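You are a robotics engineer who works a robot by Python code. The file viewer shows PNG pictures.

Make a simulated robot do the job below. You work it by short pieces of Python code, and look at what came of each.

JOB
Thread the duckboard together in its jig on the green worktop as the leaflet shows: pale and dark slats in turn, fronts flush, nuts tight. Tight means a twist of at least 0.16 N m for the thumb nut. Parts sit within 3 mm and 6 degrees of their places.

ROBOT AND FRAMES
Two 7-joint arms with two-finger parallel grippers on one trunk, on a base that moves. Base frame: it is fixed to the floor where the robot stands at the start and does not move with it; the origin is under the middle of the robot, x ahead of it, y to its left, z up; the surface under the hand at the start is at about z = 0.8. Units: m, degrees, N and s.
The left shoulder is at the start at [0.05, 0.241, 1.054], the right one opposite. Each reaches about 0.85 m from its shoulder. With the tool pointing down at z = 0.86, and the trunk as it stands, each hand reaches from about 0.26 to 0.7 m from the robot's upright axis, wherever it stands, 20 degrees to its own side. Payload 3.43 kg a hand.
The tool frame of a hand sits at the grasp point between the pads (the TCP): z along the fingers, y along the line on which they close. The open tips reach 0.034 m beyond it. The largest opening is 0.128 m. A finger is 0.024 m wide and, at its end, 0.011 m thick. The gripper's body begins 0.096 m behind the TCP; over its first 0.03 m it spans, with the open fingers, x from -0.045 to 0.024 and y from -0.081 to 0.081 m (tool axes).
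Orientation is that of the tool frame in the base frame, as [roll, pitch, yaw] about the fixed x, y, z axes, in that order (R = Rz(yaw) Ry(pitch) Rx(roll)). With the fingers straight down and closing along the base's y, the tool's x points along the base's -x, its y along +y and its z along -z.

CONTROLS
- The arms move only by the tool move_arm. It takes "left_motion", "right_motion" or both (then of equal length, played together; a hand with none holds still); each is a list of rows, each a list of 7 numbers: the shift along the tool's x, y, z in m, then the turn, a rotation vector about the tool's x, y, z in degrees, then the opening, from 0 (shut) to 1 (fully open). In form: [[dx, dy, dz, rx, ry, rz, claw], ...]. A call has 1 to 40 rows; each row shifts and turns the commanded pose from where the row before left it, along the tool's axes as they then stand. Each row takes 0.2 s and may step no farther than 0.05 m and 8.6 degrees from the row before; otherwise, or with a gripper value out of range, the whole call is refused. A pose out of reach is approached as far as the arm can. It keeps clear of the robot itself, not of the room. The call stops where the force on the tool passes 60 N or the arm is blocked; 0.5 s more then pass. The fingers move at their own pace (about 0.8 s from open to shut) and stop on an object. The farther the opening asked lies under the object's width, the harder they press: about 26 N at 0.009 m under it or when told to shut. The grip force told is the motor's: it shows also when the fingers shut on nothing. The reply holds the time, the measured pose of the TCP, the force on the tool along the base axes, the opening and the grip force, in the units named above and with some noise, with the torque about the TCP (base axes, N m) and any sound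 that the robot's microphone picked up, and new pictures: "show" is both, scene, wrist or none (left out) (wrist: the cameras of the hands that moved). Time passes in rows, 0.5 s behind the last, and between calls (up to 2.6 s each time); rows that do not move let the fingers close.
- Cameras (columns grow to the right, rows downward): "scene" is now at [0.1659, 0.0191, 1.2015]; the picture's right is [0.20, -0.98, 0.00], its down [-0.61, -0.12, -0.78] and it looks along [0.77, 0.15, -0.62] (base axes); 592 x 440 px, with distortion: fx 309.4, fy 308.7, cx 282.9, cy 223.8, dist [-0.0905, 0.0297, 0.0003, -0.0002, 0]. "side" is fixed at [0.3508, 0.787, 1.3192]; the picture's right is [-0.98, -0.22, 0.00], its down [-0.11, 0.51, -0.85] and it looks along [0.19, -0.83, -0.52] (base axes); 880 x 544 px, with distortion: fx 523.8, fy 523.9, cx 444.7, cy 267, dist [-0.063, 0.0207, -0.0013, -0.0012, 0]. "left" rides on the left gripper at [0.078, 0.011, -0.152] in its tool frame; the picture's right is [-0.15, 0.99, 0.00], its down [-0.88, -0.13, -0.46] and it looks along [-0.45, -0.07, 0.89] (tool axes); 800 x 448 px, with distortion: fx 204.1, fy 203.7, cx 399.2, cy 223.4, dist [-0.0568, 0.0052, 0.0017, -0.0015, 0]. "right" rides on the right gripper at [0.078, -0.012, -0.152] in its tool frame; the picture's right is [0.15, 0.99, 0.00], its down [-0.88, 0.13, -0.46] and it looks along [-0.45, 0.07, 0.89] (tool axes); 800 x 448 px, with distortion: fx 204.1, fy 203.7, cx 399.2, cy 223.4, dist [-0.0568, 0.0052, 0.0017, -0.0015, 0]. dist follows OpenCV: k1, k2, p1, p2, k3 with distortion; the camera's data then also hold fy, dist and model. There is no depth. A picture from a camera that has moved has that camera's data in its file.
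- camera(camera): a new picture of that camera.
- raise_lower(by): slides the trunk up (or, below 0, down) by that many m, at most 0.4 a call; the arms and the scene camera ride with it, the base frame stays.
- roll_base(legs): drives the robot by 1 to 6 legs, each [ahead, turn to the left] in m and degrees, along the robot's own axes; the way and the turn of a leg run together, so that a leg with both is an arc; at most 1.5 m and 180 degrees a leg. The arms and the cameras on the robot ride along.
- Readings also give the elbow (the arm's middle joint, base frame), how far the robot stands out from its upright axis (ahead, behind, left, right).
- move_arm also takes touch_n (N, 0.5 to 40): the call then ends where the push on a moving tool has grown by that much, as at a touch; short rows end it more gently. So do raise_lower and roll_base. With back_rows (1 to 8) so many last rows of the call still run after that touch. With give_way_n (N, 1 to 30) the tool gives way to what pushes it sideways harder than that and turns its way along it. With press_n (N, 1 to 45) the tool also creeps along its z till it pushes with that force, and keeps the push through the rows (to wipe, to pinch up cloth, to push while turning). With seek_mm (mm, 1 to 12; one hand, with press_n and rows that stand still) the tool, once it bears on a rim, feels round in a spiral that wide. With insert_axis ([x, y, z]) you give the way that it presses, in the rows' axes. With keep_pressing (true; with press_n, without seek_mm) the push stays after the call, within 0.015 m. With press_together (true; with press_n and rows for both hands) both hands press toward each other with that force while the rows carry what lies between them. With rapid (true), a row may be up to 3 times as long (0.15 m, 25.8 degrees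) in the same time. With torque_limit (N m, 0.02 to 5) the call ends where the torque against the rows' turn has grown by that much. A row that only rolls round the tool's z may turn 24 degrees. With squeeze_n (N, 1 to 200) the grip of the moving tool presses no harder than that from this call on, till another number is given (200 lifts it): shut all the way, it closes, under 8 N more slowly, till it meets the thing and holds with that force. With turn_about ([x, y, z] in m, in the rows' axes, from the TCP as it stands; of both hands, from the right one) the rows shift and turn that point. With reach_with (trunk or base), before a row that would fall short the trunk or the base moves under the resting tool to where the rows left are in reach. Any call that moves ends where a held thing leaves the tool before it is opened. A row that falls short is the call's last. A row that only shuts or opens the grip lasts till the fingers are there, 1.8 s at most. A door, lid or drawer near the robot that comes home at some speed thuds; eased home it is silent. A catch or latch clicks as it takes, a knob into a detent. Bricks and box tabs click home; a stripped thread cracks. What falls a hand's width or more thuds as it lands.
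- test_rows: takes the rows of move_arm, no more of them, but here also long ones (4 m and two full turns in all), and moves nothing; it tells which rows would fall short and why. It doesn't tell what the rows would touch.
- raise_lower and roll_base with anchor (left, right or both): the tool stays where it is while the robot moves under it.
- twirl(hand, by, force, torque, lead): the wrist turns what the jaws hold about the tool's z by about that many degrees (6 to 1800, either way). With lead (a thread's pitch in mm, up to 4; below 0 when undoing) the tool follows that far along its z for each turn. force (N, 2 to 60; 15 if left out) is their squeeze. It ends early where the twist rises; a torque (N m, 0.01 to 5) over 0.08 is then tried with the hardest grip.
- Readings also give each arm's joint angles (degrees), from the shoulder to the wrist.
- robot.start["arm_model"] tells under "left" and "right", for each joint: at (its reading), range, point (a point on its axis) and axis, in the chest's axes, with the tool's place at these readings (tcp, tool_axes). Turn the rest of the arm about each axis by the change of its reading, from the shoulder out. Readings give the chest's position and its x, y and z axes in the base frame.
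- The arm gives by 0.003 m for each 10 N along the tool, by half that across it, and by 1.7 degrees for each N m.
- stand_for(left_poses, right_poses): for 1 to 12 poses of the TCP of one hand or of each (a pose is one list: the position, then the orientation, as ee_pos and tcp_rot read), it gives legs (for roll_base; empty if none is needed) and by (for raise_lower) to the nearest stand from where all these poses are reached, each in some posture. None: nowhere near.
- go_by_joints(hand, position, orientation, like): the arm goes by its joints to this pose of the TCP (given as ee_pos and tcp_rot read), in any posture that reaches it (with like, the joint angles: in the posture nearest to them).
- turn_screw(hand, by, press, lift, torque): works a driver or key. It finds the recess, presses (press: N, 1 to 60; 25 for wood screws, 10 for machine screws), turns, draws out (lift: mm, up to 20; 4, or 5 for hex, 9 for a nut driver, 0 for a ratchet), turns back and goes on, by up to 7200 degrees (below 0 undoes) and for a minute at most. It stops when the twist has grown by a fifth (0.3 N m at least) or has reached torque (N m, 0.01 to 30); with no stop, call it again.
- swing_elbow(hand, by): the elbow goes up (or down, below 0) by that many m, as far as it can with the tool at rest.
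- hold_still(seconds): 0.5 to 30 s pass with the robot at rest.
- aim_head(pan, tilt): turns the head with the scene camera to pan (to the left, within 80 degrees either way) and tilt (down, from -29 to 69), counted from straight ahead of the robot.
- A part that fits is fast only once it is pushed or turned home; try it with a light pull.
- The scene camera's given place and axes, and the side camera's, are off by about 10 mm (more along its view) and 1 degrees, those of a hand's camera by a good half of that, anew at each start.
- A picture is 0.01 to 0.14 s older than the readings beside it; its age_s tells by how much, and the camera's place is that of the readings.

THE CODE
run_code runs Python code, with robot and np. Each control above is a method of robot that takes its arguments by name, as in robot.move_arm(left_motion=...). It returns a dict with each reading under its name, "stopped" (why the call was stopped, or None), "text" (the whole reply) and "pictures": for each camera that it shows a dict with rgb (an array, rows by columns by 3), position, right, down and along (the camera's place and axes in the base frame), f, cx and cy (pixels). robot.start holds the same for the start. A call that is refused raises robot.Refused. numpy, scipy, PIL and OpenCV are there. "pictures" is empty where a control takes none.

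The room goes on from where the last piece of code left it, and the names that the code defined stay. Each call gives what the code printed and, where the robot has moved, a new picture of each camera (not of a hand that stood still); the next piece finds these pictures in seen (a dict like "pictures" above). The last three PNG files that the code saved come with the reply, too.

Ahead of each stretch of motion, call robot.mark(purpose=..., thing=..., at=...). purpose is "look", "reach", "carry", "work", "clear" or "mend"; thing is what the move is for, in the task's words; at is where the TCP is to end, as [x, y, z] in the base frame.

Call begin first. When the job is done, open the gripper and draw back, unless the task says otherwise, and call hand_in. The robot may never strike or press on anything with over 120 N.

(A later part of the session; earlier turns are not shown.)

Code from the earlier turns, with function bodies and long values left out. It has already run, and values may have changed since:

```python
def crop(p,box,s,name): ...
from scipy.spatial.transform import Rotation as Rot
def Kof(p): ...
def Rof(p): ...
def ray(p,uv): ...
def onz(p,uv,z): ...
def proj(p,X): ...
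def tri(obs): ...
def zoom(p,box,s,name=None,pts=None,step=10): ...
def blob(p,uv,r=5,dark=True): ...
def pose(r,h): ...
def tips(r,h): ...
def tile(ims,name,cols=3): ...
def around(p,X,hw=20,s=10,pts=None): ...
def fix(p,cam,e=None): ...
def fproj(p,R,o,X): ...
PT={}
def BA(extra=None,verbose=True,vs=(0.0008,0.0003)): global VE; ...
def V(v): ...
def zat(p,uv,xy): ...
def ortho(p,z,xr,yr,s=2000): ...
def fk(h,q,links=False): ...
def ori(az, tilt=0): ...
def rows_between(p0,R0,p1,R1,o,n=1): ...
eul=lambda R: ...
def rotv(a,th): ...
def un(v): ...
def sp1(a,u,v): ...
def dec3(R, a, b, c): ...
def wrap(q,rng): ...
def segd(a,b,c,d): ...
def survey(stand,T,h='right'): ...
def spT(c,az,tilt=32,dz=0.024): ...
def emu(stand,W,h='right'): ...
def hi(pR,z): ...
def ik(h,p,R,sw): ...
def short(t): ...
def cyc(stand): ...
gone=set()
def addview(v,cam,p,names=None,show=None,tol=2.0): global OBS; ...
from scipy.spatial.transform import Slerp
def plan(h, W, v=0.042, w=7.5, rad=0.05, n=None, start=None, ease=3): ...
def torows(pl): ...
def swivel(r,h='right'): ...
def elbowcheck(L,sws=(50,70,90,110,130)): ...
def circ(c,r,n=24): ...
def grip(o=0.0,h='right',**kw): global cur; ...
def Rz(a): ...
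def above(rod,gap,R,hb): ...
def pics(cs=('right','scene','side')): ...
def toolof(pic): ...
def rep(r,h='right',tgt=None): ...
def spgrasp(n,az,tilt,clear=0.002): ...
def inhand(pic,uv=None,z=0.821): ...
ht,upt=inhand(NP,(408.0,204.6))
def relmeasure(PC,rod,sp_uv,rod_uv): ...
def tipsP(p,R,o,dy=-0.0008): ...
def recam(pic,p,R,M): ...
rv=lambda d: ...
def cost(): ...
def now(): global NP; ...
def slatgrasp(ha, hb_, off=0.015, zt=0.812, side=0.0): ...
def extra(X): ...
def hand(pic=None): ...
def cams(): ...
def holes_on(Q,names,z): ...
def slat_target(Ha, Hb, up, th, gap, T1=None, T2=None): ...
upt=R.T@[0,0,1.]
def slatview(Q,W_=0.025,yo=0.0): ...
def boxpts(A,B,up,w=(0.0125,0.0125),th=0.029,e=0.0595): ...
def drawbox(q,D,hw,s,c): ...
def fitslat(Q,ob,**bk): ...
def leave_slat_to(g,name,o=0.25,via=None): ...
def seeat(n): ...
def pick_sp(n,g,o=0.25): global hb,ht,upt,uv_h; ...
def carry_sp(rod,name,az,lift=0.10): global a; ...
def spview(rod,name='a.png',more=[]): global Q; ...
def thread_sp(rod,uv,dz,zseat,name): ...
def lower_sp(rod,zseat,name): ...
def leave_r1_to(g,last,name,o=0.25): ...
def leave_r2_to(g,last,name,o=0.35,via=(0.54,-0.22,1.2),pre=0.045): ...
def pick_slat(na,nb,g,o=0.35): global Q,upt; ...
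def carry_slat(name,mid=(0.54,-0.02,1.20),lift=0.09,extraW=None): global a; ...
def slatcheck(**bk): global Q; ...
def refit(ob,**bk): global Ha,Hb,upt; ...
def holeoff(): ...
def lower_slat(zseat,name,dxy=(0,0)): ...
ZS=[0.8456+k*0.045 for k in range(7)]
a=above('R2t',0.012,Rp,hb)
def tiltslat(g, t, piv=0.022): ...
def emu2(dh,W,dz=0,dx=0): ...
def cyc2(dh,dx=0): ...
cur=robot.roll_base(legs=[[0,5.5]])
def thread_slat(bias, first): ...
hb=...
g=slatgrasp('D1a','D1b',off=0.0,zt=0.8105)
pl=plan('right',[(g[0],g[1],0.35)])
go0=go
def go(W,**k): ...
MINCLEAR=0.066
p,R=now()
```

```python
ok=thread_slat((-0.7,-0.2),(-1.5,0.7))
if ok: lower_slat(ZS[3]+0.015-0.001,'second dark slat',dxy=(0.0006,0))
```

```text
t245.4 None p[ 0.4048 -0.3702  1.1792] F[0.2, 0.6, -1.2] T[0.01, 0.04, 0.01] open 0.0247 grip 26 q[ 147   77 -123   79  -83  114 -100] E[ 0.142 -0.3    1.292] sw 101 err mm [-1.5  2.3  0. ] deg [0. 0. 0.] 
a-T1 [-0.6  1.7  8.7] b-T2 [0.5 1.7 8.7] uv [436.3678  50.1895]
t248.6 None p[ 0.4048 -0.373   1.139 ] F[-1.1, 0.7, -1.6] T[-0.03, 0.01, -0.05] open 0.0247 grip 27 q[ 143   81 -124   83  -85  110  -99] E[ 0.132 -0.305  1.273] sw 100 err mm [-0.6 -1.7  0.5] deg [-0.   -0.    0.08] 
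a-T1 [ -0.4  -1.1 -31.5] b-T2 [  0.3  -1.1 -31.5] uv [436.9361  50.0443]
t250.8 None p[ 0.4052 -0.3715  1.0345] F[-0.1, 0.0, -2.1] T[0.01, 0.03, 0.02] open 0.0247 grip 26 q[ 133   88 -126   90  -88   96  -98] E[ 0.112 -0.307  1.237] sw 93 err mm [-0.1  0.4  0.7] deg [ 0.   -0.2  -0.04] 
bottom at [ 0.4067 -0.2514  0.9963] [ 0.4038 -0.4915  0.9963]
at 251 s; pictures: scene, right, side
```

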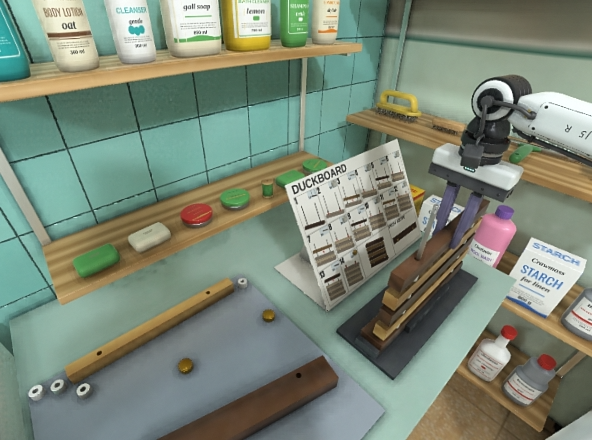

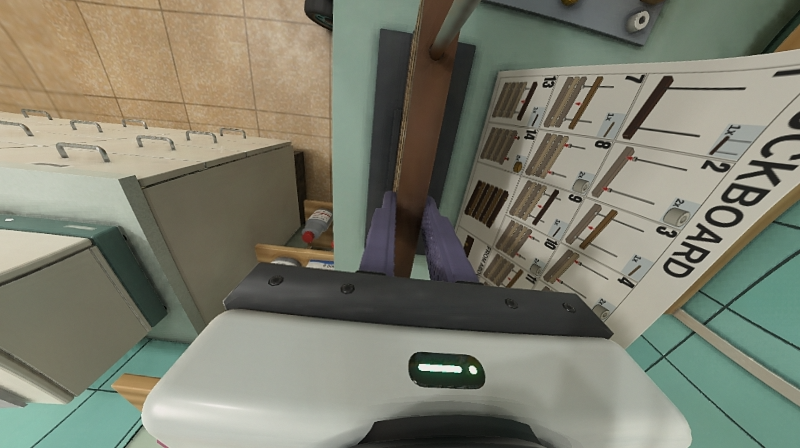

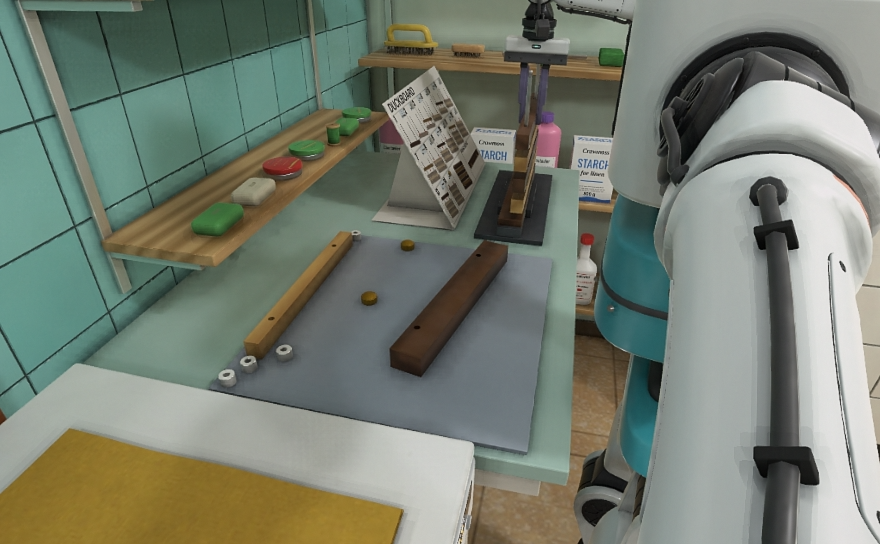

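```python
Q=cams()
for n in('A1','A2','A3','A6','P2a','P2b','Wa','Wb'):
    o=[]
    for c in('scene','side'):
        q=Q[c];uv=proj(q,PT[n])
        if 10<uv[1]<q['rgb'].shape[0]-10: o.append(((onz(q,blob(q,uv,4 if n[0]=='A' else 5),PT[n][2])-PT[n])[:2]*1e3).round(1))
    print(n,PT[n],o)
p,R=now();up0=((p[0],p[1],1.195),R)
for dh in(0,2,3):
  for n,az0,tl,rod,az in(('A3',8,32,'R1t',-78),('A1',45,32,'R2t',-80),('A1',45,40,'R2t',-80),('A2',15,32,'R1t',-78),('A6',-25,32,'R2t',-80)):
    g=spgrasp(n,az0,tl);pl=above(rod,0.026,ori(az,tl),hb);mid=(np.array([0.52,-0.12,1.2]),ori((az+az0)/2,tl))
    print(dh,n,tl,emu2(dh,[up0,mid,hi(g,0.97),g,hi(g,0.95),mid,pl,hi(pl,1.06)]))
  g=slatgrasp('P2a','P2b',off=0.01);pl=(np.array([0.405,-0.385,1.205]),ori(-90.7));mid=(np.array([0.55,-0.02,1.2]),ori(-90))
  for dz in(0,-0.03,-0.06): print(dh,'P2',dz,emu2(dh,[up0,mid,hi(g,0.97),g,hi(g,0.95)],dz=dz))
  print(dh,'P2 place',emu2(dh,[up0,mid,hi(g,0.97),mid,pl,hi(pl,1.08)]))
```

```text
A1 [0.7522 0.3362 0.8212] [array([0.2, 0.5]), array([0.5, 0. ])]
A2 [0.7384 0.3029 0.8211] [array([0.2, 0.2]), array([0.2, 0.1])]
A3 [0.6998 0.2683 0.8212] [array([0.1, 0.1]), array([ 0.4, -0.1])]
A6 [ 0.7283 -0.1053  0.8212] [array([-0.1,  0.1]), array([-5.4, 26.1])]
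P2a [0.7421 0.2216 0.8366] [array([-0.4, -0.3]), array([-0. , -0.1])]
P2b [ 0.7384 -0.0185  0.8365] [array([0.2, 0.1]), array([-0.1,  0.6])]
Wa [0.5157 0.1976 0.8415] [array([0.2, 0.1])]
Wb [ 0.4613 -0.0364  0.8414] [array([-0. ,  0.2]), array([-0.1,  0.1])]
0 A3 32 every row is in reach
0 A1 32 row 3, 4, 5 (row 3: joint 7 at its end ; short by 0.003 m and 0.0 degrees; another posture of the arm reaches 
0 A1 40 every row is in reach
0 A2 32 every row is in reach
0 A6 32 every row is in reach
0 P2 0 row 4, 5 (row 4: the arm is stretched; short by 0.072 m and 0.0 degrees; another posture of the arm reaches th
0 P2 -0.03 row 4 (row 4: joint 4 at its end ; short by 0.043 m and 0.0 degrees; another posture of the arm reaches the la
0 P2 -0.06 every row is in reach
0 P2 place every row is in reach
2 A3 32 every row is in reach
2 A1 32 row 4, 5 (row 4: joint 7 at its end ; short by 0.056 m and 0.0 degrees; another posture of the arm reaches the
2 A1 40 every row is in reach
2 A2 32 every row is in reach
2 A6 32 every row is in reach
2 P2 0 row 4 (row 4: the arm is stretched; short by 0.022 m and 0.0 degrees; another posture of the arm reaches the l
2 P2 -0.03 every row is in reach
2 P2 -0.06 every row is in reach
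2 P2 place every row is in reach
3 A3 32 every row is in reach
3 A1 32 row 4 (row 4: joint 7 at its end ; short by 0.03 m and 0.0 degrees; another posture of the arm reaches the las
3 A1 40 every row is in reach
3 A2 32 every row is in reach
3 A6 32 every row is in reach
3 P2 0 row 4 (row 4: the arm is stretched; short by 0.004 m and 0.0 degrees; another posture of the arm reaches the l
3 P2 -0.03 row 1 (row 1: joint 1, 3, 6 at its end ; short by 0.008 m and 0.0 degrees; another posture of the arm reaches 
3 P2 -0.06 row 1 (row 1: joint 1, 3, 6 at its end ; short by 0.022 m and 0.0 degrees; another posture of the arm reaches 
3 P2 place every row is in reach
at 251 s; pictures: scene, side
```

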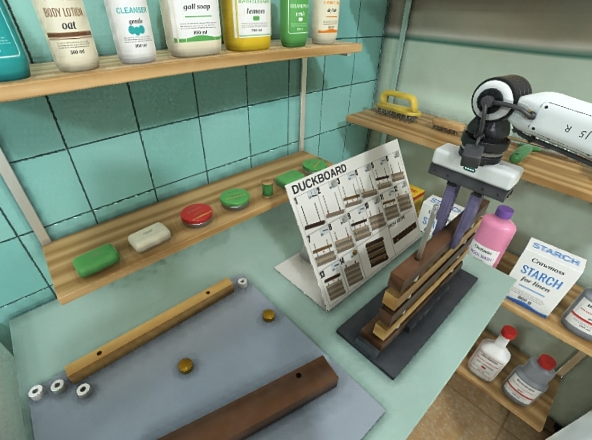

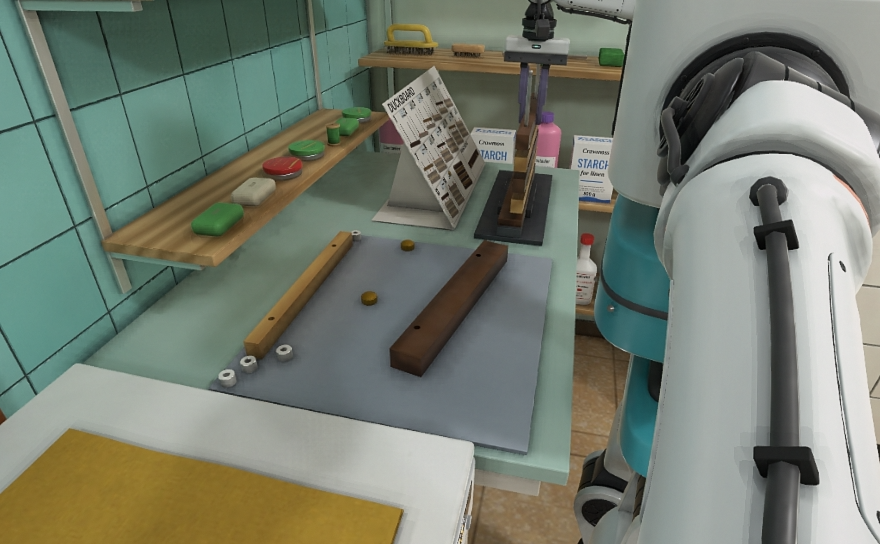

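```python
MINCLEAR=0.082
lastname='second dark slat'
g=spgrasp('A3',8,32)
leave_slat_to(g,'ninth spacer',via=(0.54,-0.16,1.20))
im=pick_sp('A3',g);hb=ht-0.015*upt
carry_sp('R1t','ninth spacer',-78)
spview('R1t',more=[im])
```

```text
t251.6 None p[ 0.4053 -0.3715  1.0346] F[0.2, 0.2, 0.6] T[0.0, 0.01, 0.0] open 0.0407 grip 0 q[ 133   88 -126   90  -88   96  -98] E[ 0.112 -0.307  1.237] sw 93 
t257.5 None p[0.69   0.267  0.8717] F[0.1, -0.4, -0.1] T[0.0, 0.0, -0.01] open 0.0326 grip 0 q[  89   -9 -120   72 -118   51  -98] E[0.452 0.009 1.215] sw 65 err mm [ 2.4  0.4 -2.3] deg [-0.17 -0.02 -0.41] 
A3 seen off by mm [-0.1  0.4  0. ]
t259.2 None p[0.6882 0.265  0.8438] F[0.2, 0.4, -0.1] T[0.02, -0.04, 0.03] open 0.0326 grip 0 q[  86  -10 -122   70 -120   48  -97] E[0.449 0.016 1.198] sw 65 err mm [ 0.6 -1.8 -0.2] deg [0.08 0.01 0.15] 
t260.0 None p[0.688  0.2653 0.8438] F[-0.1, -0.3, -0.2] T[0.01, 0.0, 0.03] open 0.0205 grip 26 q[  86  -10 -122   70 -120   48  -97] E[0.449 0.017 1.198] sw 65 
uv [407.6996 207.1833] by map [ 1.7018  0.     25.5992] by ray [ 0.6783 -0.1979 26.2358]
use [ 0.964  -0.2683 25.5557]
t265.1 None p[ 0.4064 -0.2411  1.1811] F[0.4, 0.3, 0.1] T[-0.02, 0.01, 0.0] open 0.0205 grip 26 q[ 150   73 -123  127  -93  115  -71] E[ 0.149 -0.294  1.316] sw 88 err mm [ 2.2 -1.2 -0.3] deg [-0.15  0.23  0.04] 
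pred bottom - rod [ 2.1 -1.3 11.7] pred rod uv [407.5549 184.6512] spacer uv [407.6035 207.0023]
at 265 s; pictures: scene, right, side, a.png
```

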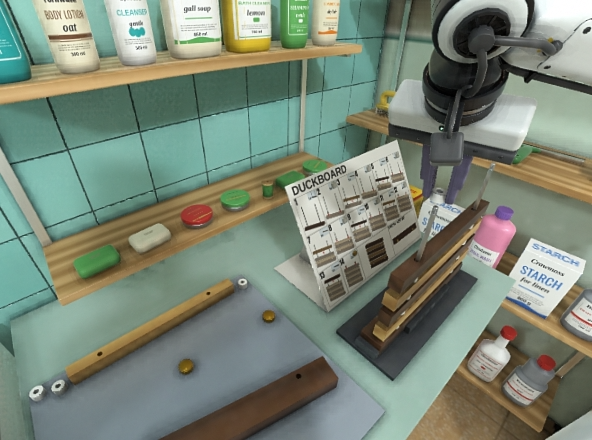

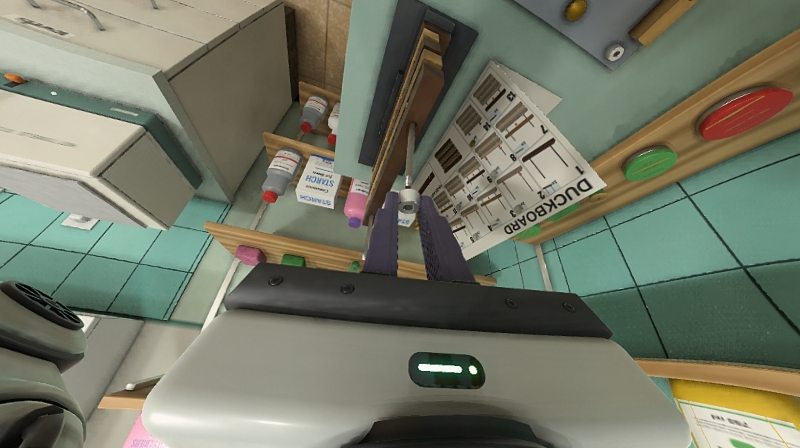

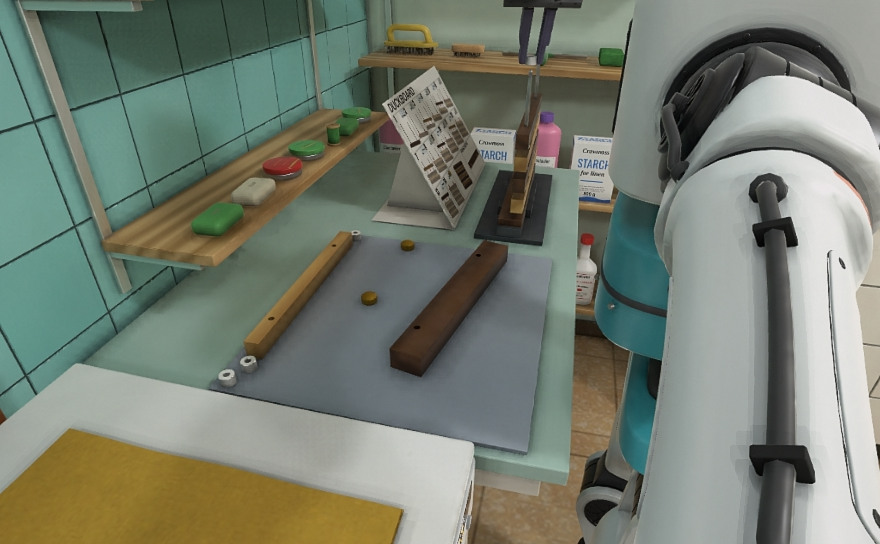

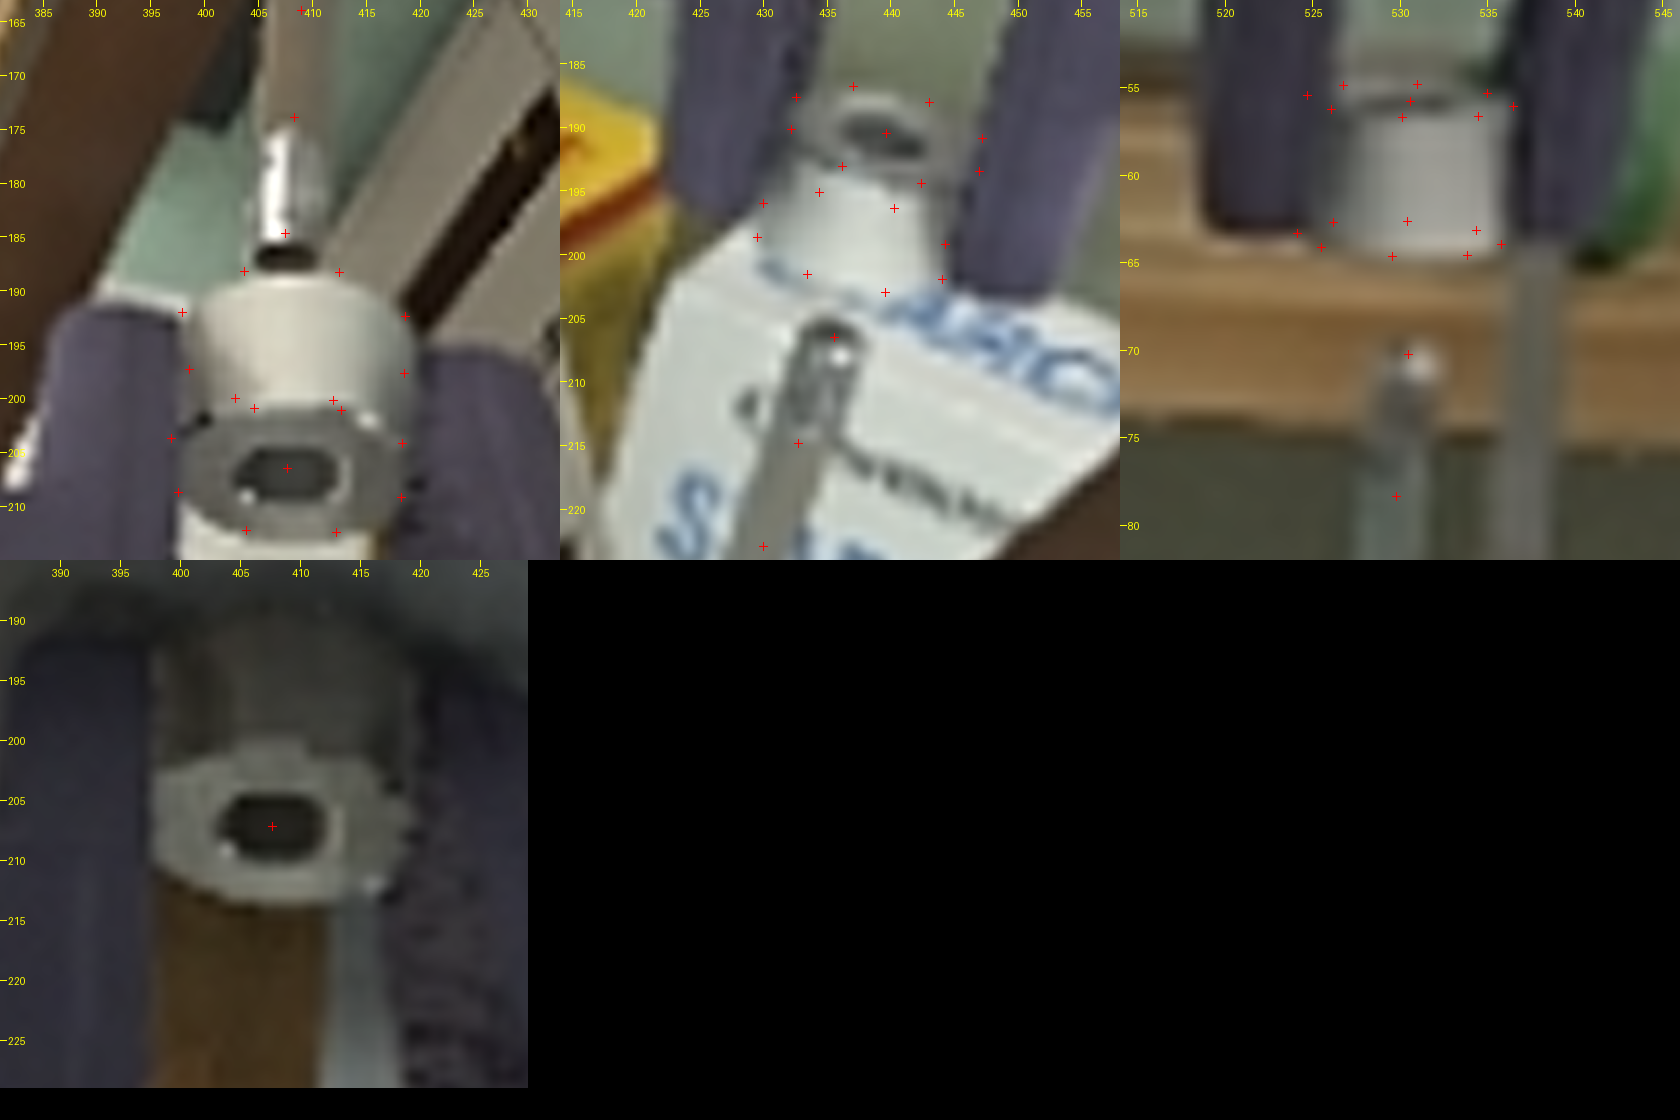

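```python
ok=thread_sp('R1t',(407.5,186.0),0.0005,ZS[4],'ninth spacer')
if ok:
    g=spgrasp('A1',45,40)
    p,R=now()
    robot.mark(purpose='clear',thing='ninth spacer',at=list(p-R[:,2]*0.09))
    grip(0.25)
    robot.mark(purpose='reach',thing='tenth spacer',at=list(g[0]))
    p,R=now()
    go([(p-R[:,2]*0.06+[0.005,0.045,0],R,0.25,0.04),((0.58,0.1,1.07),ori(-15,36),0.25,0.1),(g[0]+[-0.02,-0.02,0.11],ori(40,40),0.25,0.06),(g[0]+[0,0,0.035],g[1],0.25)],ease=4,hold=2)
    seeat('A1')
```

```text
correction [-1.6 -0.1  0. ] gap 0.011188994458195767
t266.8 stopped in row 6 (right hand): the force on the tool changed by as much as was asked; the commanded pose now lies on the row's line, as far along as the tool got p[ 0.4056 -0.2385  1.1676] F[-1.0, -0.1, 0.8] T[-0.06, 0.01, 0.02] open 0.0205 grip 26 q[ 148   74 -123  129  -95  114  -70] E[ 0.147 -0.299  1.307] sw 89 err mm [ 0.8  2.7 17.7] deg [-0.12  0.06 -0.05] ["stopped in row 6 (right hand): the force on the tool changed by as much as was asked; the commanded pose now lies on the row's line, as far along as the tool got"]
pred bottom - rod [ 1.2  1.2 -1.8] pred rod uv [406.744 196.689] spacer uv [407.5198 207.0112]
at 267 s; pictures: scene, right, side, a.png
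```

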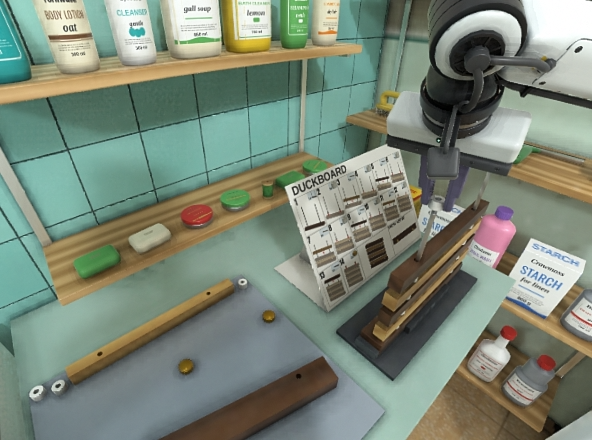

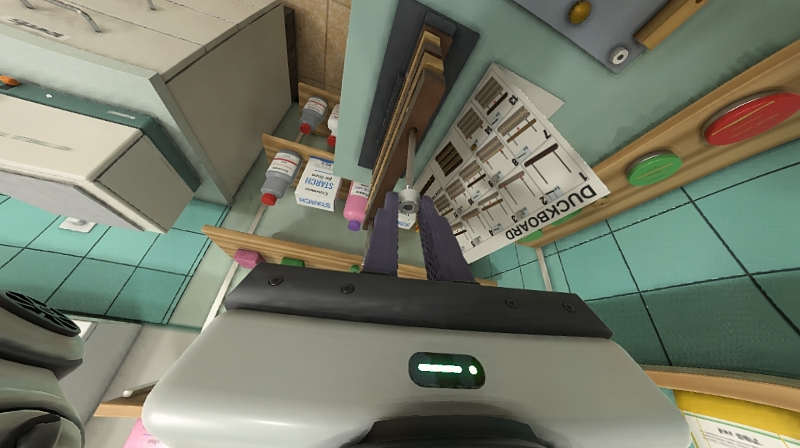

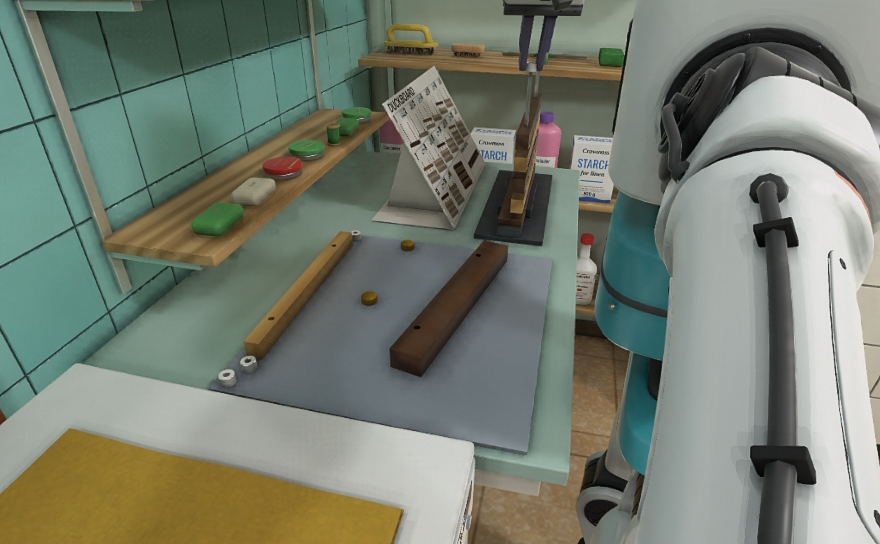

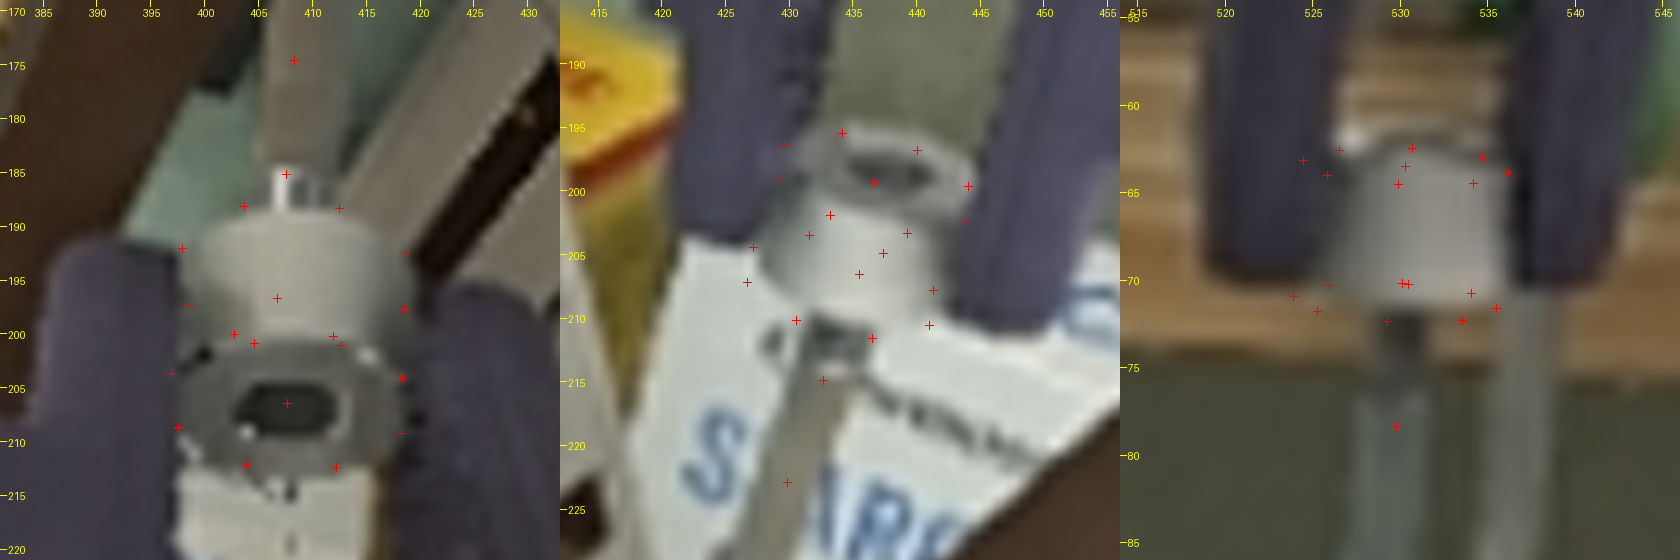

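```python
p,R=now();d=np.array([-0.0003,-0.0021,0])
go([(p+d,R,0,0.0),(p+d+[0,0,-0.019],R,0)],v=0.002,ease=1,kw=dict(touch_n=8))
spview('R1t')
```

```text
t269.3 None p[ 0.4037 -0.2413  1.1493] F[1.7, -0.2, -0.3] T[-0.04, -0.01, 0.02] open 0.0205 grip 26 q[ 146   76 -124  131  -97  113  -69] E[ 0.147 -0.301  1.298] sw 89 err mm [-1.6 -0.7  0.7] deg [ 0.05 -0.25  0.16] 
pred bottom - rod [ -0.5  -1.6 -20.1] pred rod uv [408.4398 210.8973] spacer uv [407.5767 206.2044]
at 269 s; pictures: scene, right, side, a.png
```

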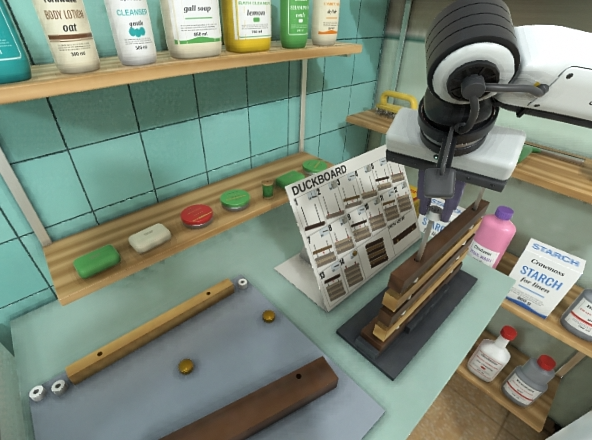

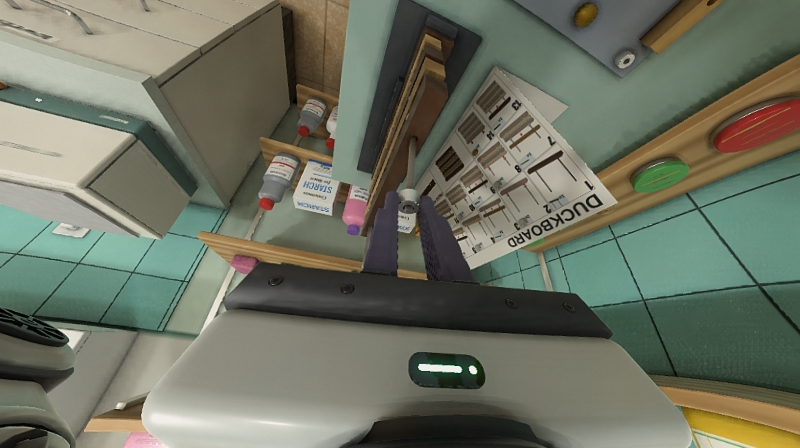

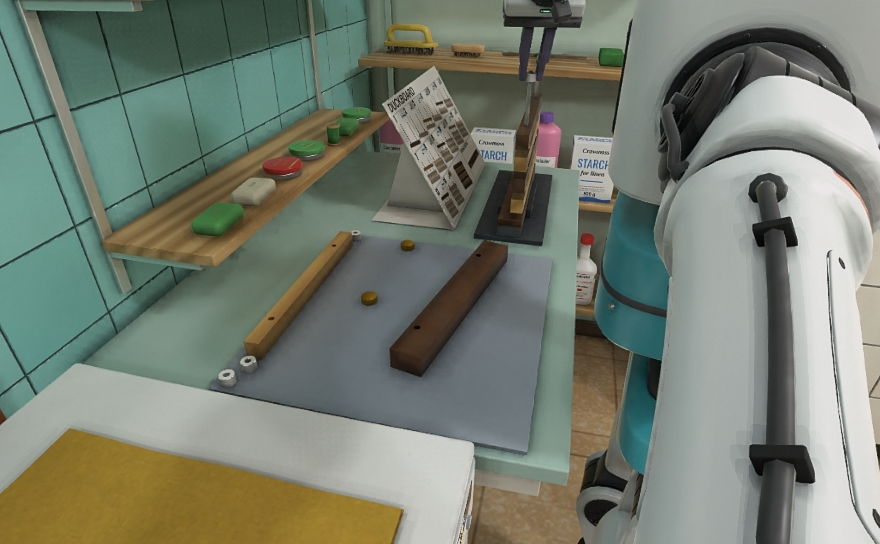

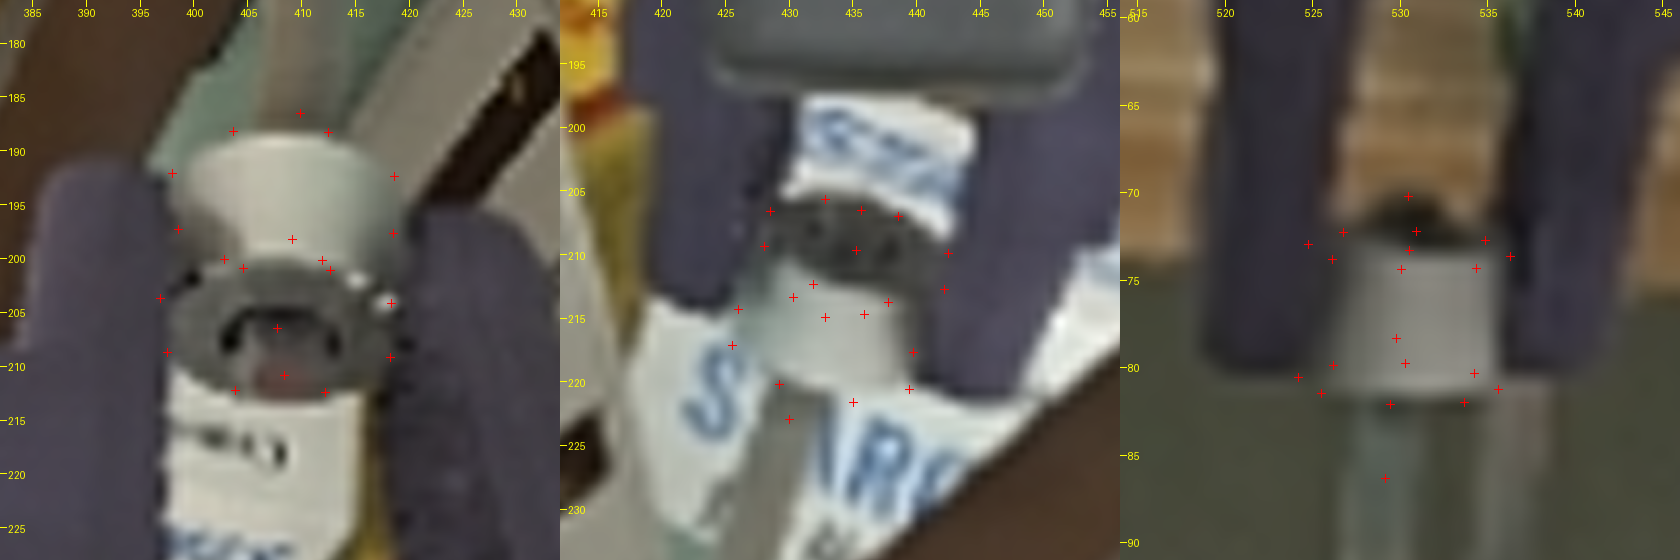

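```python
ok=lower_sp('R1t',ZS[4],'ninth spacer')
if ok:
    g=spgrasp('A1',45,40)
    p,R=now()
    robot.mark(purpose='clear',thing='ninth spacer',at=list(p-R[:,2]*0.09))
    grip(0.25)
    robot.mark(purpose='reach',thing='tenth spacer',at=list(g[0]))
    p,R=now()
    go([(p-R[:,2]*0.06+[0.005,0.045,0],R,0.25,0.04),((0.58,0.1,1.07),ori(-15,36),0.25,0.1),(g[0]+[-0.02,-0.02,0.11],ori(40,40),0.25,0.06),(g[0]+[0,0,0.035],g[1],0.25)],ease=4,hold=2)
    seeat('A1')
```

```text
t270.8 None p[ 0.4041 -0.2402  1.0661] F[0.8, -3.2, -0.1] T[-0.11, -0.06, -0.01] open 0.0205 grip 26 q[ 135   80 -130  135 -110  104  -63] E[ 0.145 -0.305  1.272] sw 85 err mm [ 0.2 -0.3 -0.2] deg [-0.1  -0.02 -0.  ] 
spacer at [ 0.4065 -0.2528  1.0289]
t271.5 None p[ 0.403  -0.2401  1.0655] F[-0.1, -0.3, 0.3] T[0.01, 0.0, 0.01] open 0.0322 grip 0 q[ 135   80 -129  136 -109  104  -62] E[ 0.145 -0.305  1.272] sw 85 
t276.6 None p[0.7395 0.3255 0.8787] F[-0.5, 0.4, 0.5] T[0.0, 0.01, 0.02] open 0.0322 grip 0 q[  82   -8 -114   54  -93   27 -165] E[0.447 0.011 1.18 ] sw 71 err mm [-0.6  1.4  1.1] deg [ 0.55 -0.02 -0.28] 
A1 seen off by mm [-0.3 -0.6  0. ]
at 277 s; pictures: scene, right, side
```

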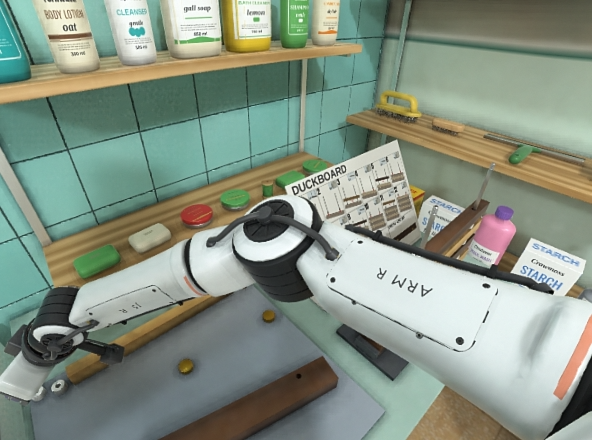

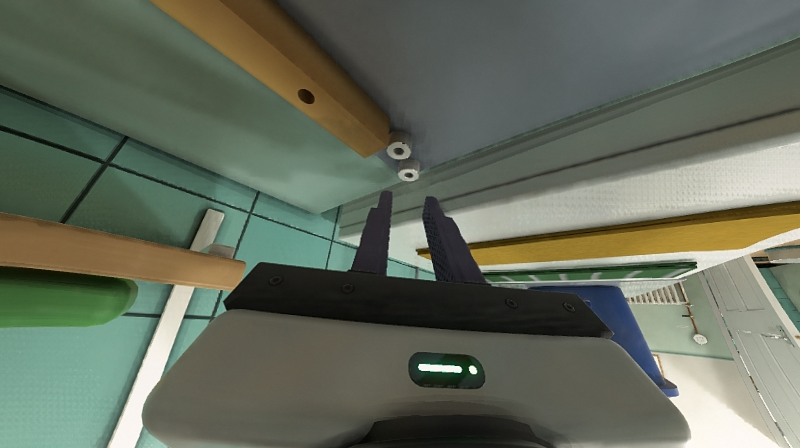

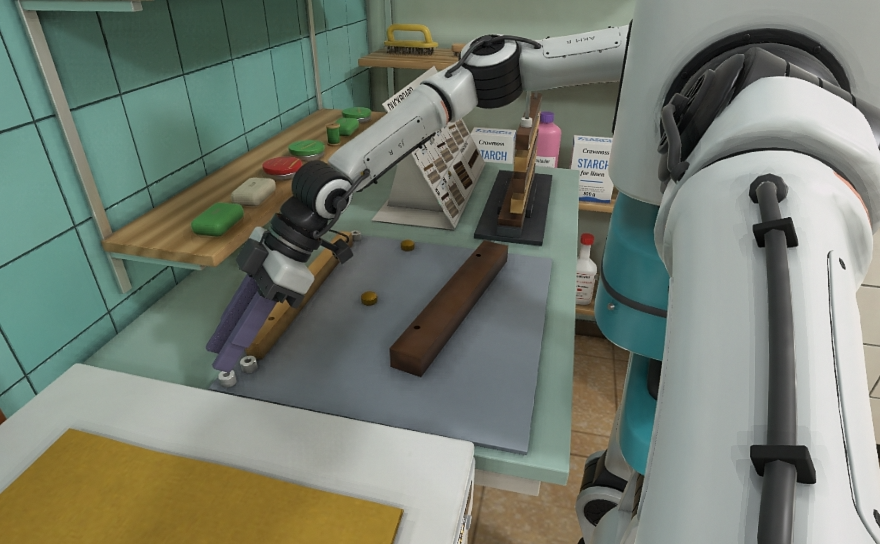

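```python
robot.mark(purpose='reach',thing='tenth spacer',at=list(g[0]))
im=pick_sp('A1',g);hb=ht-0.015*upt
im.save('a.png')
def carry_sp2(rod,name,az,tilt,lift=0.10,dry=False):
    global a
    p,R=now();Rp=ori(az,tilt);a=above(rod,0.012,Rp,hb);sl=Slerp([0,1],Rot.from_matrix([R,Rp]));z=a[0][2]
    W=[(p+[-0.005,0,lift],R,0,0.06)]
    if rod=='R1t': W+=[((0.50,-0.12,z+0.02),sl(0.6).as_matrix(),0,0.08)]
    else: W+=[((0.53,-0.10,z+0.02),sl(0.55).as_matrix(),0,0.12),((0.45,-0.38,z+0.03),sl(0.93).as_matrix(),0,0.08)]
    W+=[(a[0]+[0,0,0.014],Rp,0,0.014),(a[0],Rp,0)]
    if dry:
        pl=plan('right',W,ease=5);print(len(pl[1]),robot.test_rows(right_motion=torows(pl))['text'][:300],elbowcheck(pl[1]));return pl
    robot.mark(purpose='carry',thing=name,at=list(a[0]))
    go(W,ease=5,hold=2)
pl=carry_sp2('R2t','tenth spacer',-80,40,dry=True)
for p_,R_,o_ in pl[1]: print(p_.round(3),(p_-R_[:,2]*0.15+R_[:,0]*0.078).round(3))
```

```text
A1 seen off by mm [-0.3 -0.6  0. ]
t278.6 None p[0.7414 0.3235 0.8428] F[-0.4, -0.3, -0.2] T[0.01, -0.03, 0.0] open 0.0322 grip 0 q[  76  -10 -114   48  -92   25 -171] E[0.441 0.024 1.147] sw 76 err mm [ 1.5 -0.3  0.2] deg [-0.11 -0.11  0.37] 
t279.4 None p[0.7414 0.3235 0.8429] F[0.1, 0.3, -0.9] T[-0.04, -0.01, 0.0] open 0.0200 grip 26 q[  76  -10 -114   48  -92   25 -171] E[0.441 0.024 1.147] sw 76 
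uv [406.9986 204.6428] by map [ 1.441  0.    27.166] by ray [ 3.5415 -1.3491 25.4123]
use [ 2.959  -1.209  26.8467]
29 every row is in reach {50: np.float64(0.274), 70: np.float64(0.2), 90: np.float64(0.124), 110: np.float64(0.073), 130: np.float64(0.09)}
[0.741 0.324 0.851] [0.631 0.212 0.916]
[0.74  0.324 0.868] [0.63  0.212 0.933]
[0.739 0.324 0.893] [0.629 0.212 0.957]
[0.735 0.318 0.925] [0.625 0.207 0.99 ]
[0.723 0.296 0.957] [0.605 0.193 1.022]
[0.707 0.264 0.979] [0.581 0.173 1.044]
[0.692 0.232 0.999] [0.557 0.153 1.064]
[0.676 0.199 1.019] [0.534 0.133 1.084]
[0.66  0.166 1.039] [0.513 0.114 1.104]
[0.644 0.134 1.059] [0.493 0.095 1.124]
[0.628 0.101 1.079] [0.474 0.076 1.144]
[0.612 0.068 1.099] [0.456 0.058 1.164]
[0.596 0.036 1.119] [0.44  0.04  1.183]
[0.58  0.003 1.139] [0.425 0.022 1.203]
[ 0.564 -0.03   1.158] [0.412 0.003 1.223]
[ 0.549 -0.065  1.174] [ 0.4   -0.018  1.239]
[ 0.535 -0.102  1.187] [ 0.391 -0.04   1.252]
[ 0.521 -0.14   1.197] [ 0.385 -0.062  1.261]
[ 0.508 -0.179  1.203] [ 0.383 -0.085  1.268]
[ 0.496 -0.218  1.206] [ 0.383 -0.11   1.271]
[ 0.485 -0.258  1.207] [ 0.385 -0.137  1.272]
[ 0.473 -0.298  1.209] [ 0.389 -0.166  1.273]
[ 0.462 -0.338  1.21 ] [ 0.394 -0.197  1.274]
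[ 0.449 -0.375  1.209] [ 0.399 -0.227  1.274]
[ 0.433 -0.414  1.206] [ 0.391 -0.263  1.271]
[ 0.419 -0.443  1.201] [ 0.384 -0.291  1.266]
[ 0.408 -0.465  1.198] [ 0.378 -0.312  1.262]
[ 0.402 -0.478  1.19 ] [ 0.375 -0.324  1.255]
[ 0.402 -0.478  1.182] [ 0.375 -0.324  1.246]
at 279 s; pictures: scene, right, side, a.png
```

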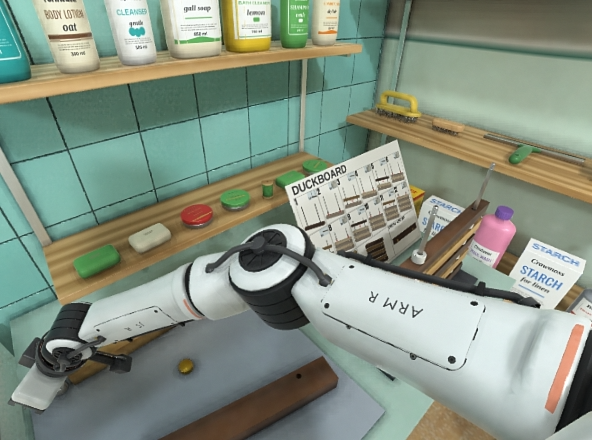

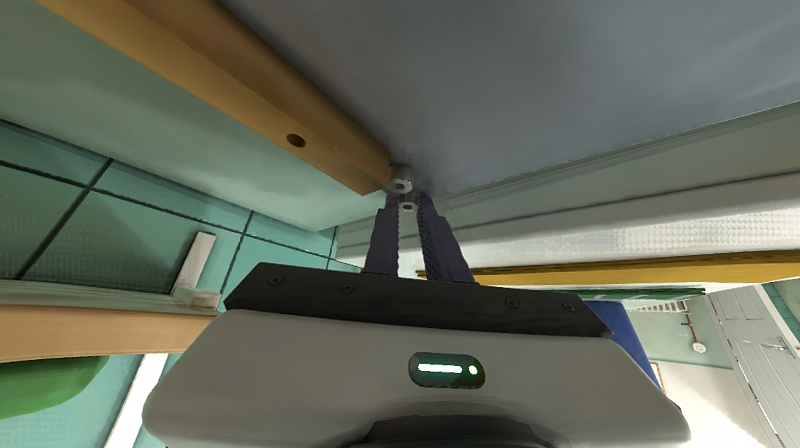

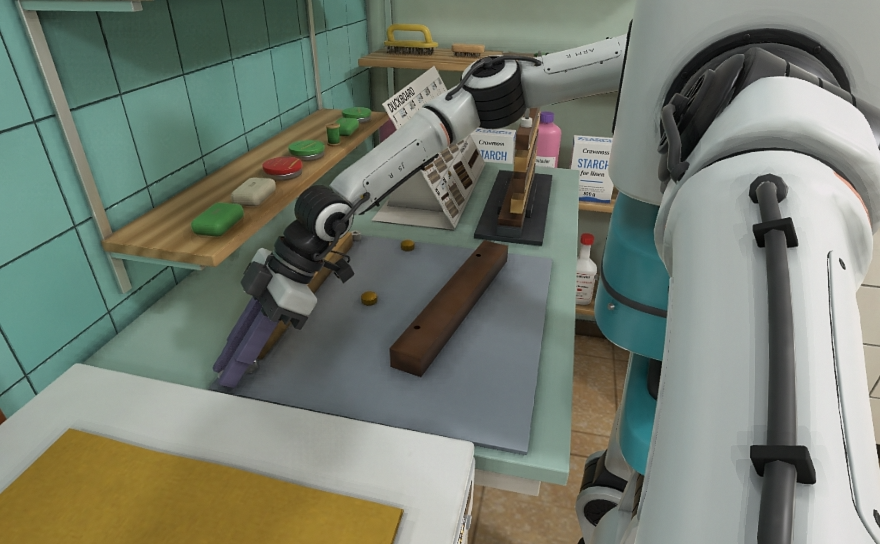

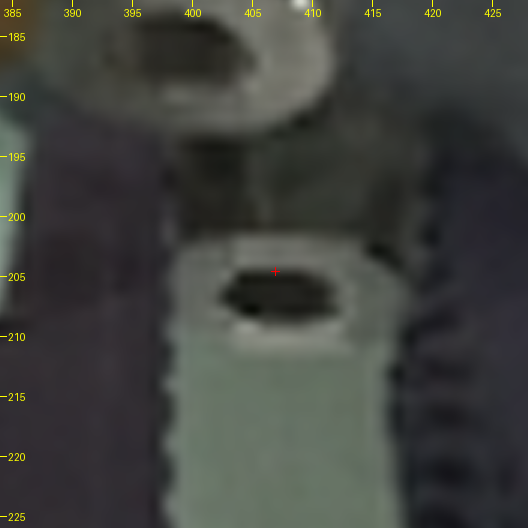

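```python
def set_ht(n,uv,dmap=(0,0,0)):
    global ht,hb,uv_h
    p,R=now();q=hand();uv_h=np.array(uv,float)
    m=R.T@(PT[n]+dmap-p);m[1]=0
    t=R.T@(onz(q,uv_h,PT[n][2])-p);dr=R.T@ray(q,uv_h)
    f=un(np.cross([0,1.,0],upt));k=((m-t)@f)/(dr@f);ht=t+dr*k*0.5;hb=ht-0.015*upt
    print('map',m*1e3,'ray',t*1e3,'use',ht*1e3)
set_ht('A1',(407.3,206.6))
pl=carry_sp2('R2t','tenth spacer',-80,40,dry=True);print(elbowcheck(pl[1],(70,80,90,100)))
carry_sp2('R2t','tenth spacer',-80,40)
spview('R2t',more=[im])
```

```text
map [ 1.2078  0.     27.3613] ray [ 0.517  -0.4998 27.9472] use [ 0.7133 -0.5474 27.4766]
29 every row is in reach {50: np.float64(0.274), 70: np.float64(0.2), 90: np.float64(0.123), 110: np.float64(0.073), 130: np.float64(0.09)}
{70: np.float64(0.2), 80: np.float64(0.161), 90: np.float64(0.123), 100: np.float64(0.092)}
t285.7 None p[ 0.4012 -0.4748  1.1858] F[1.0, 0.6, 0.1] T[0.02, 0.03, 0.0] open 0.0205 grip 26 q[ 140   90 -115  100 -126  103 -113] E[ 0.104 -0.306  1.24 ] sw 107 err mm [-0.2  0.9  5.1] deg [-0.47  0.38 -0.09] 
pred bottom - rod [-0.4  0.6 17.3] pred rod uv [409.8641 179.2957] spacer uv [407.1717 206.4991]
at 286 s; pictures: scene, right, side, a.png
```

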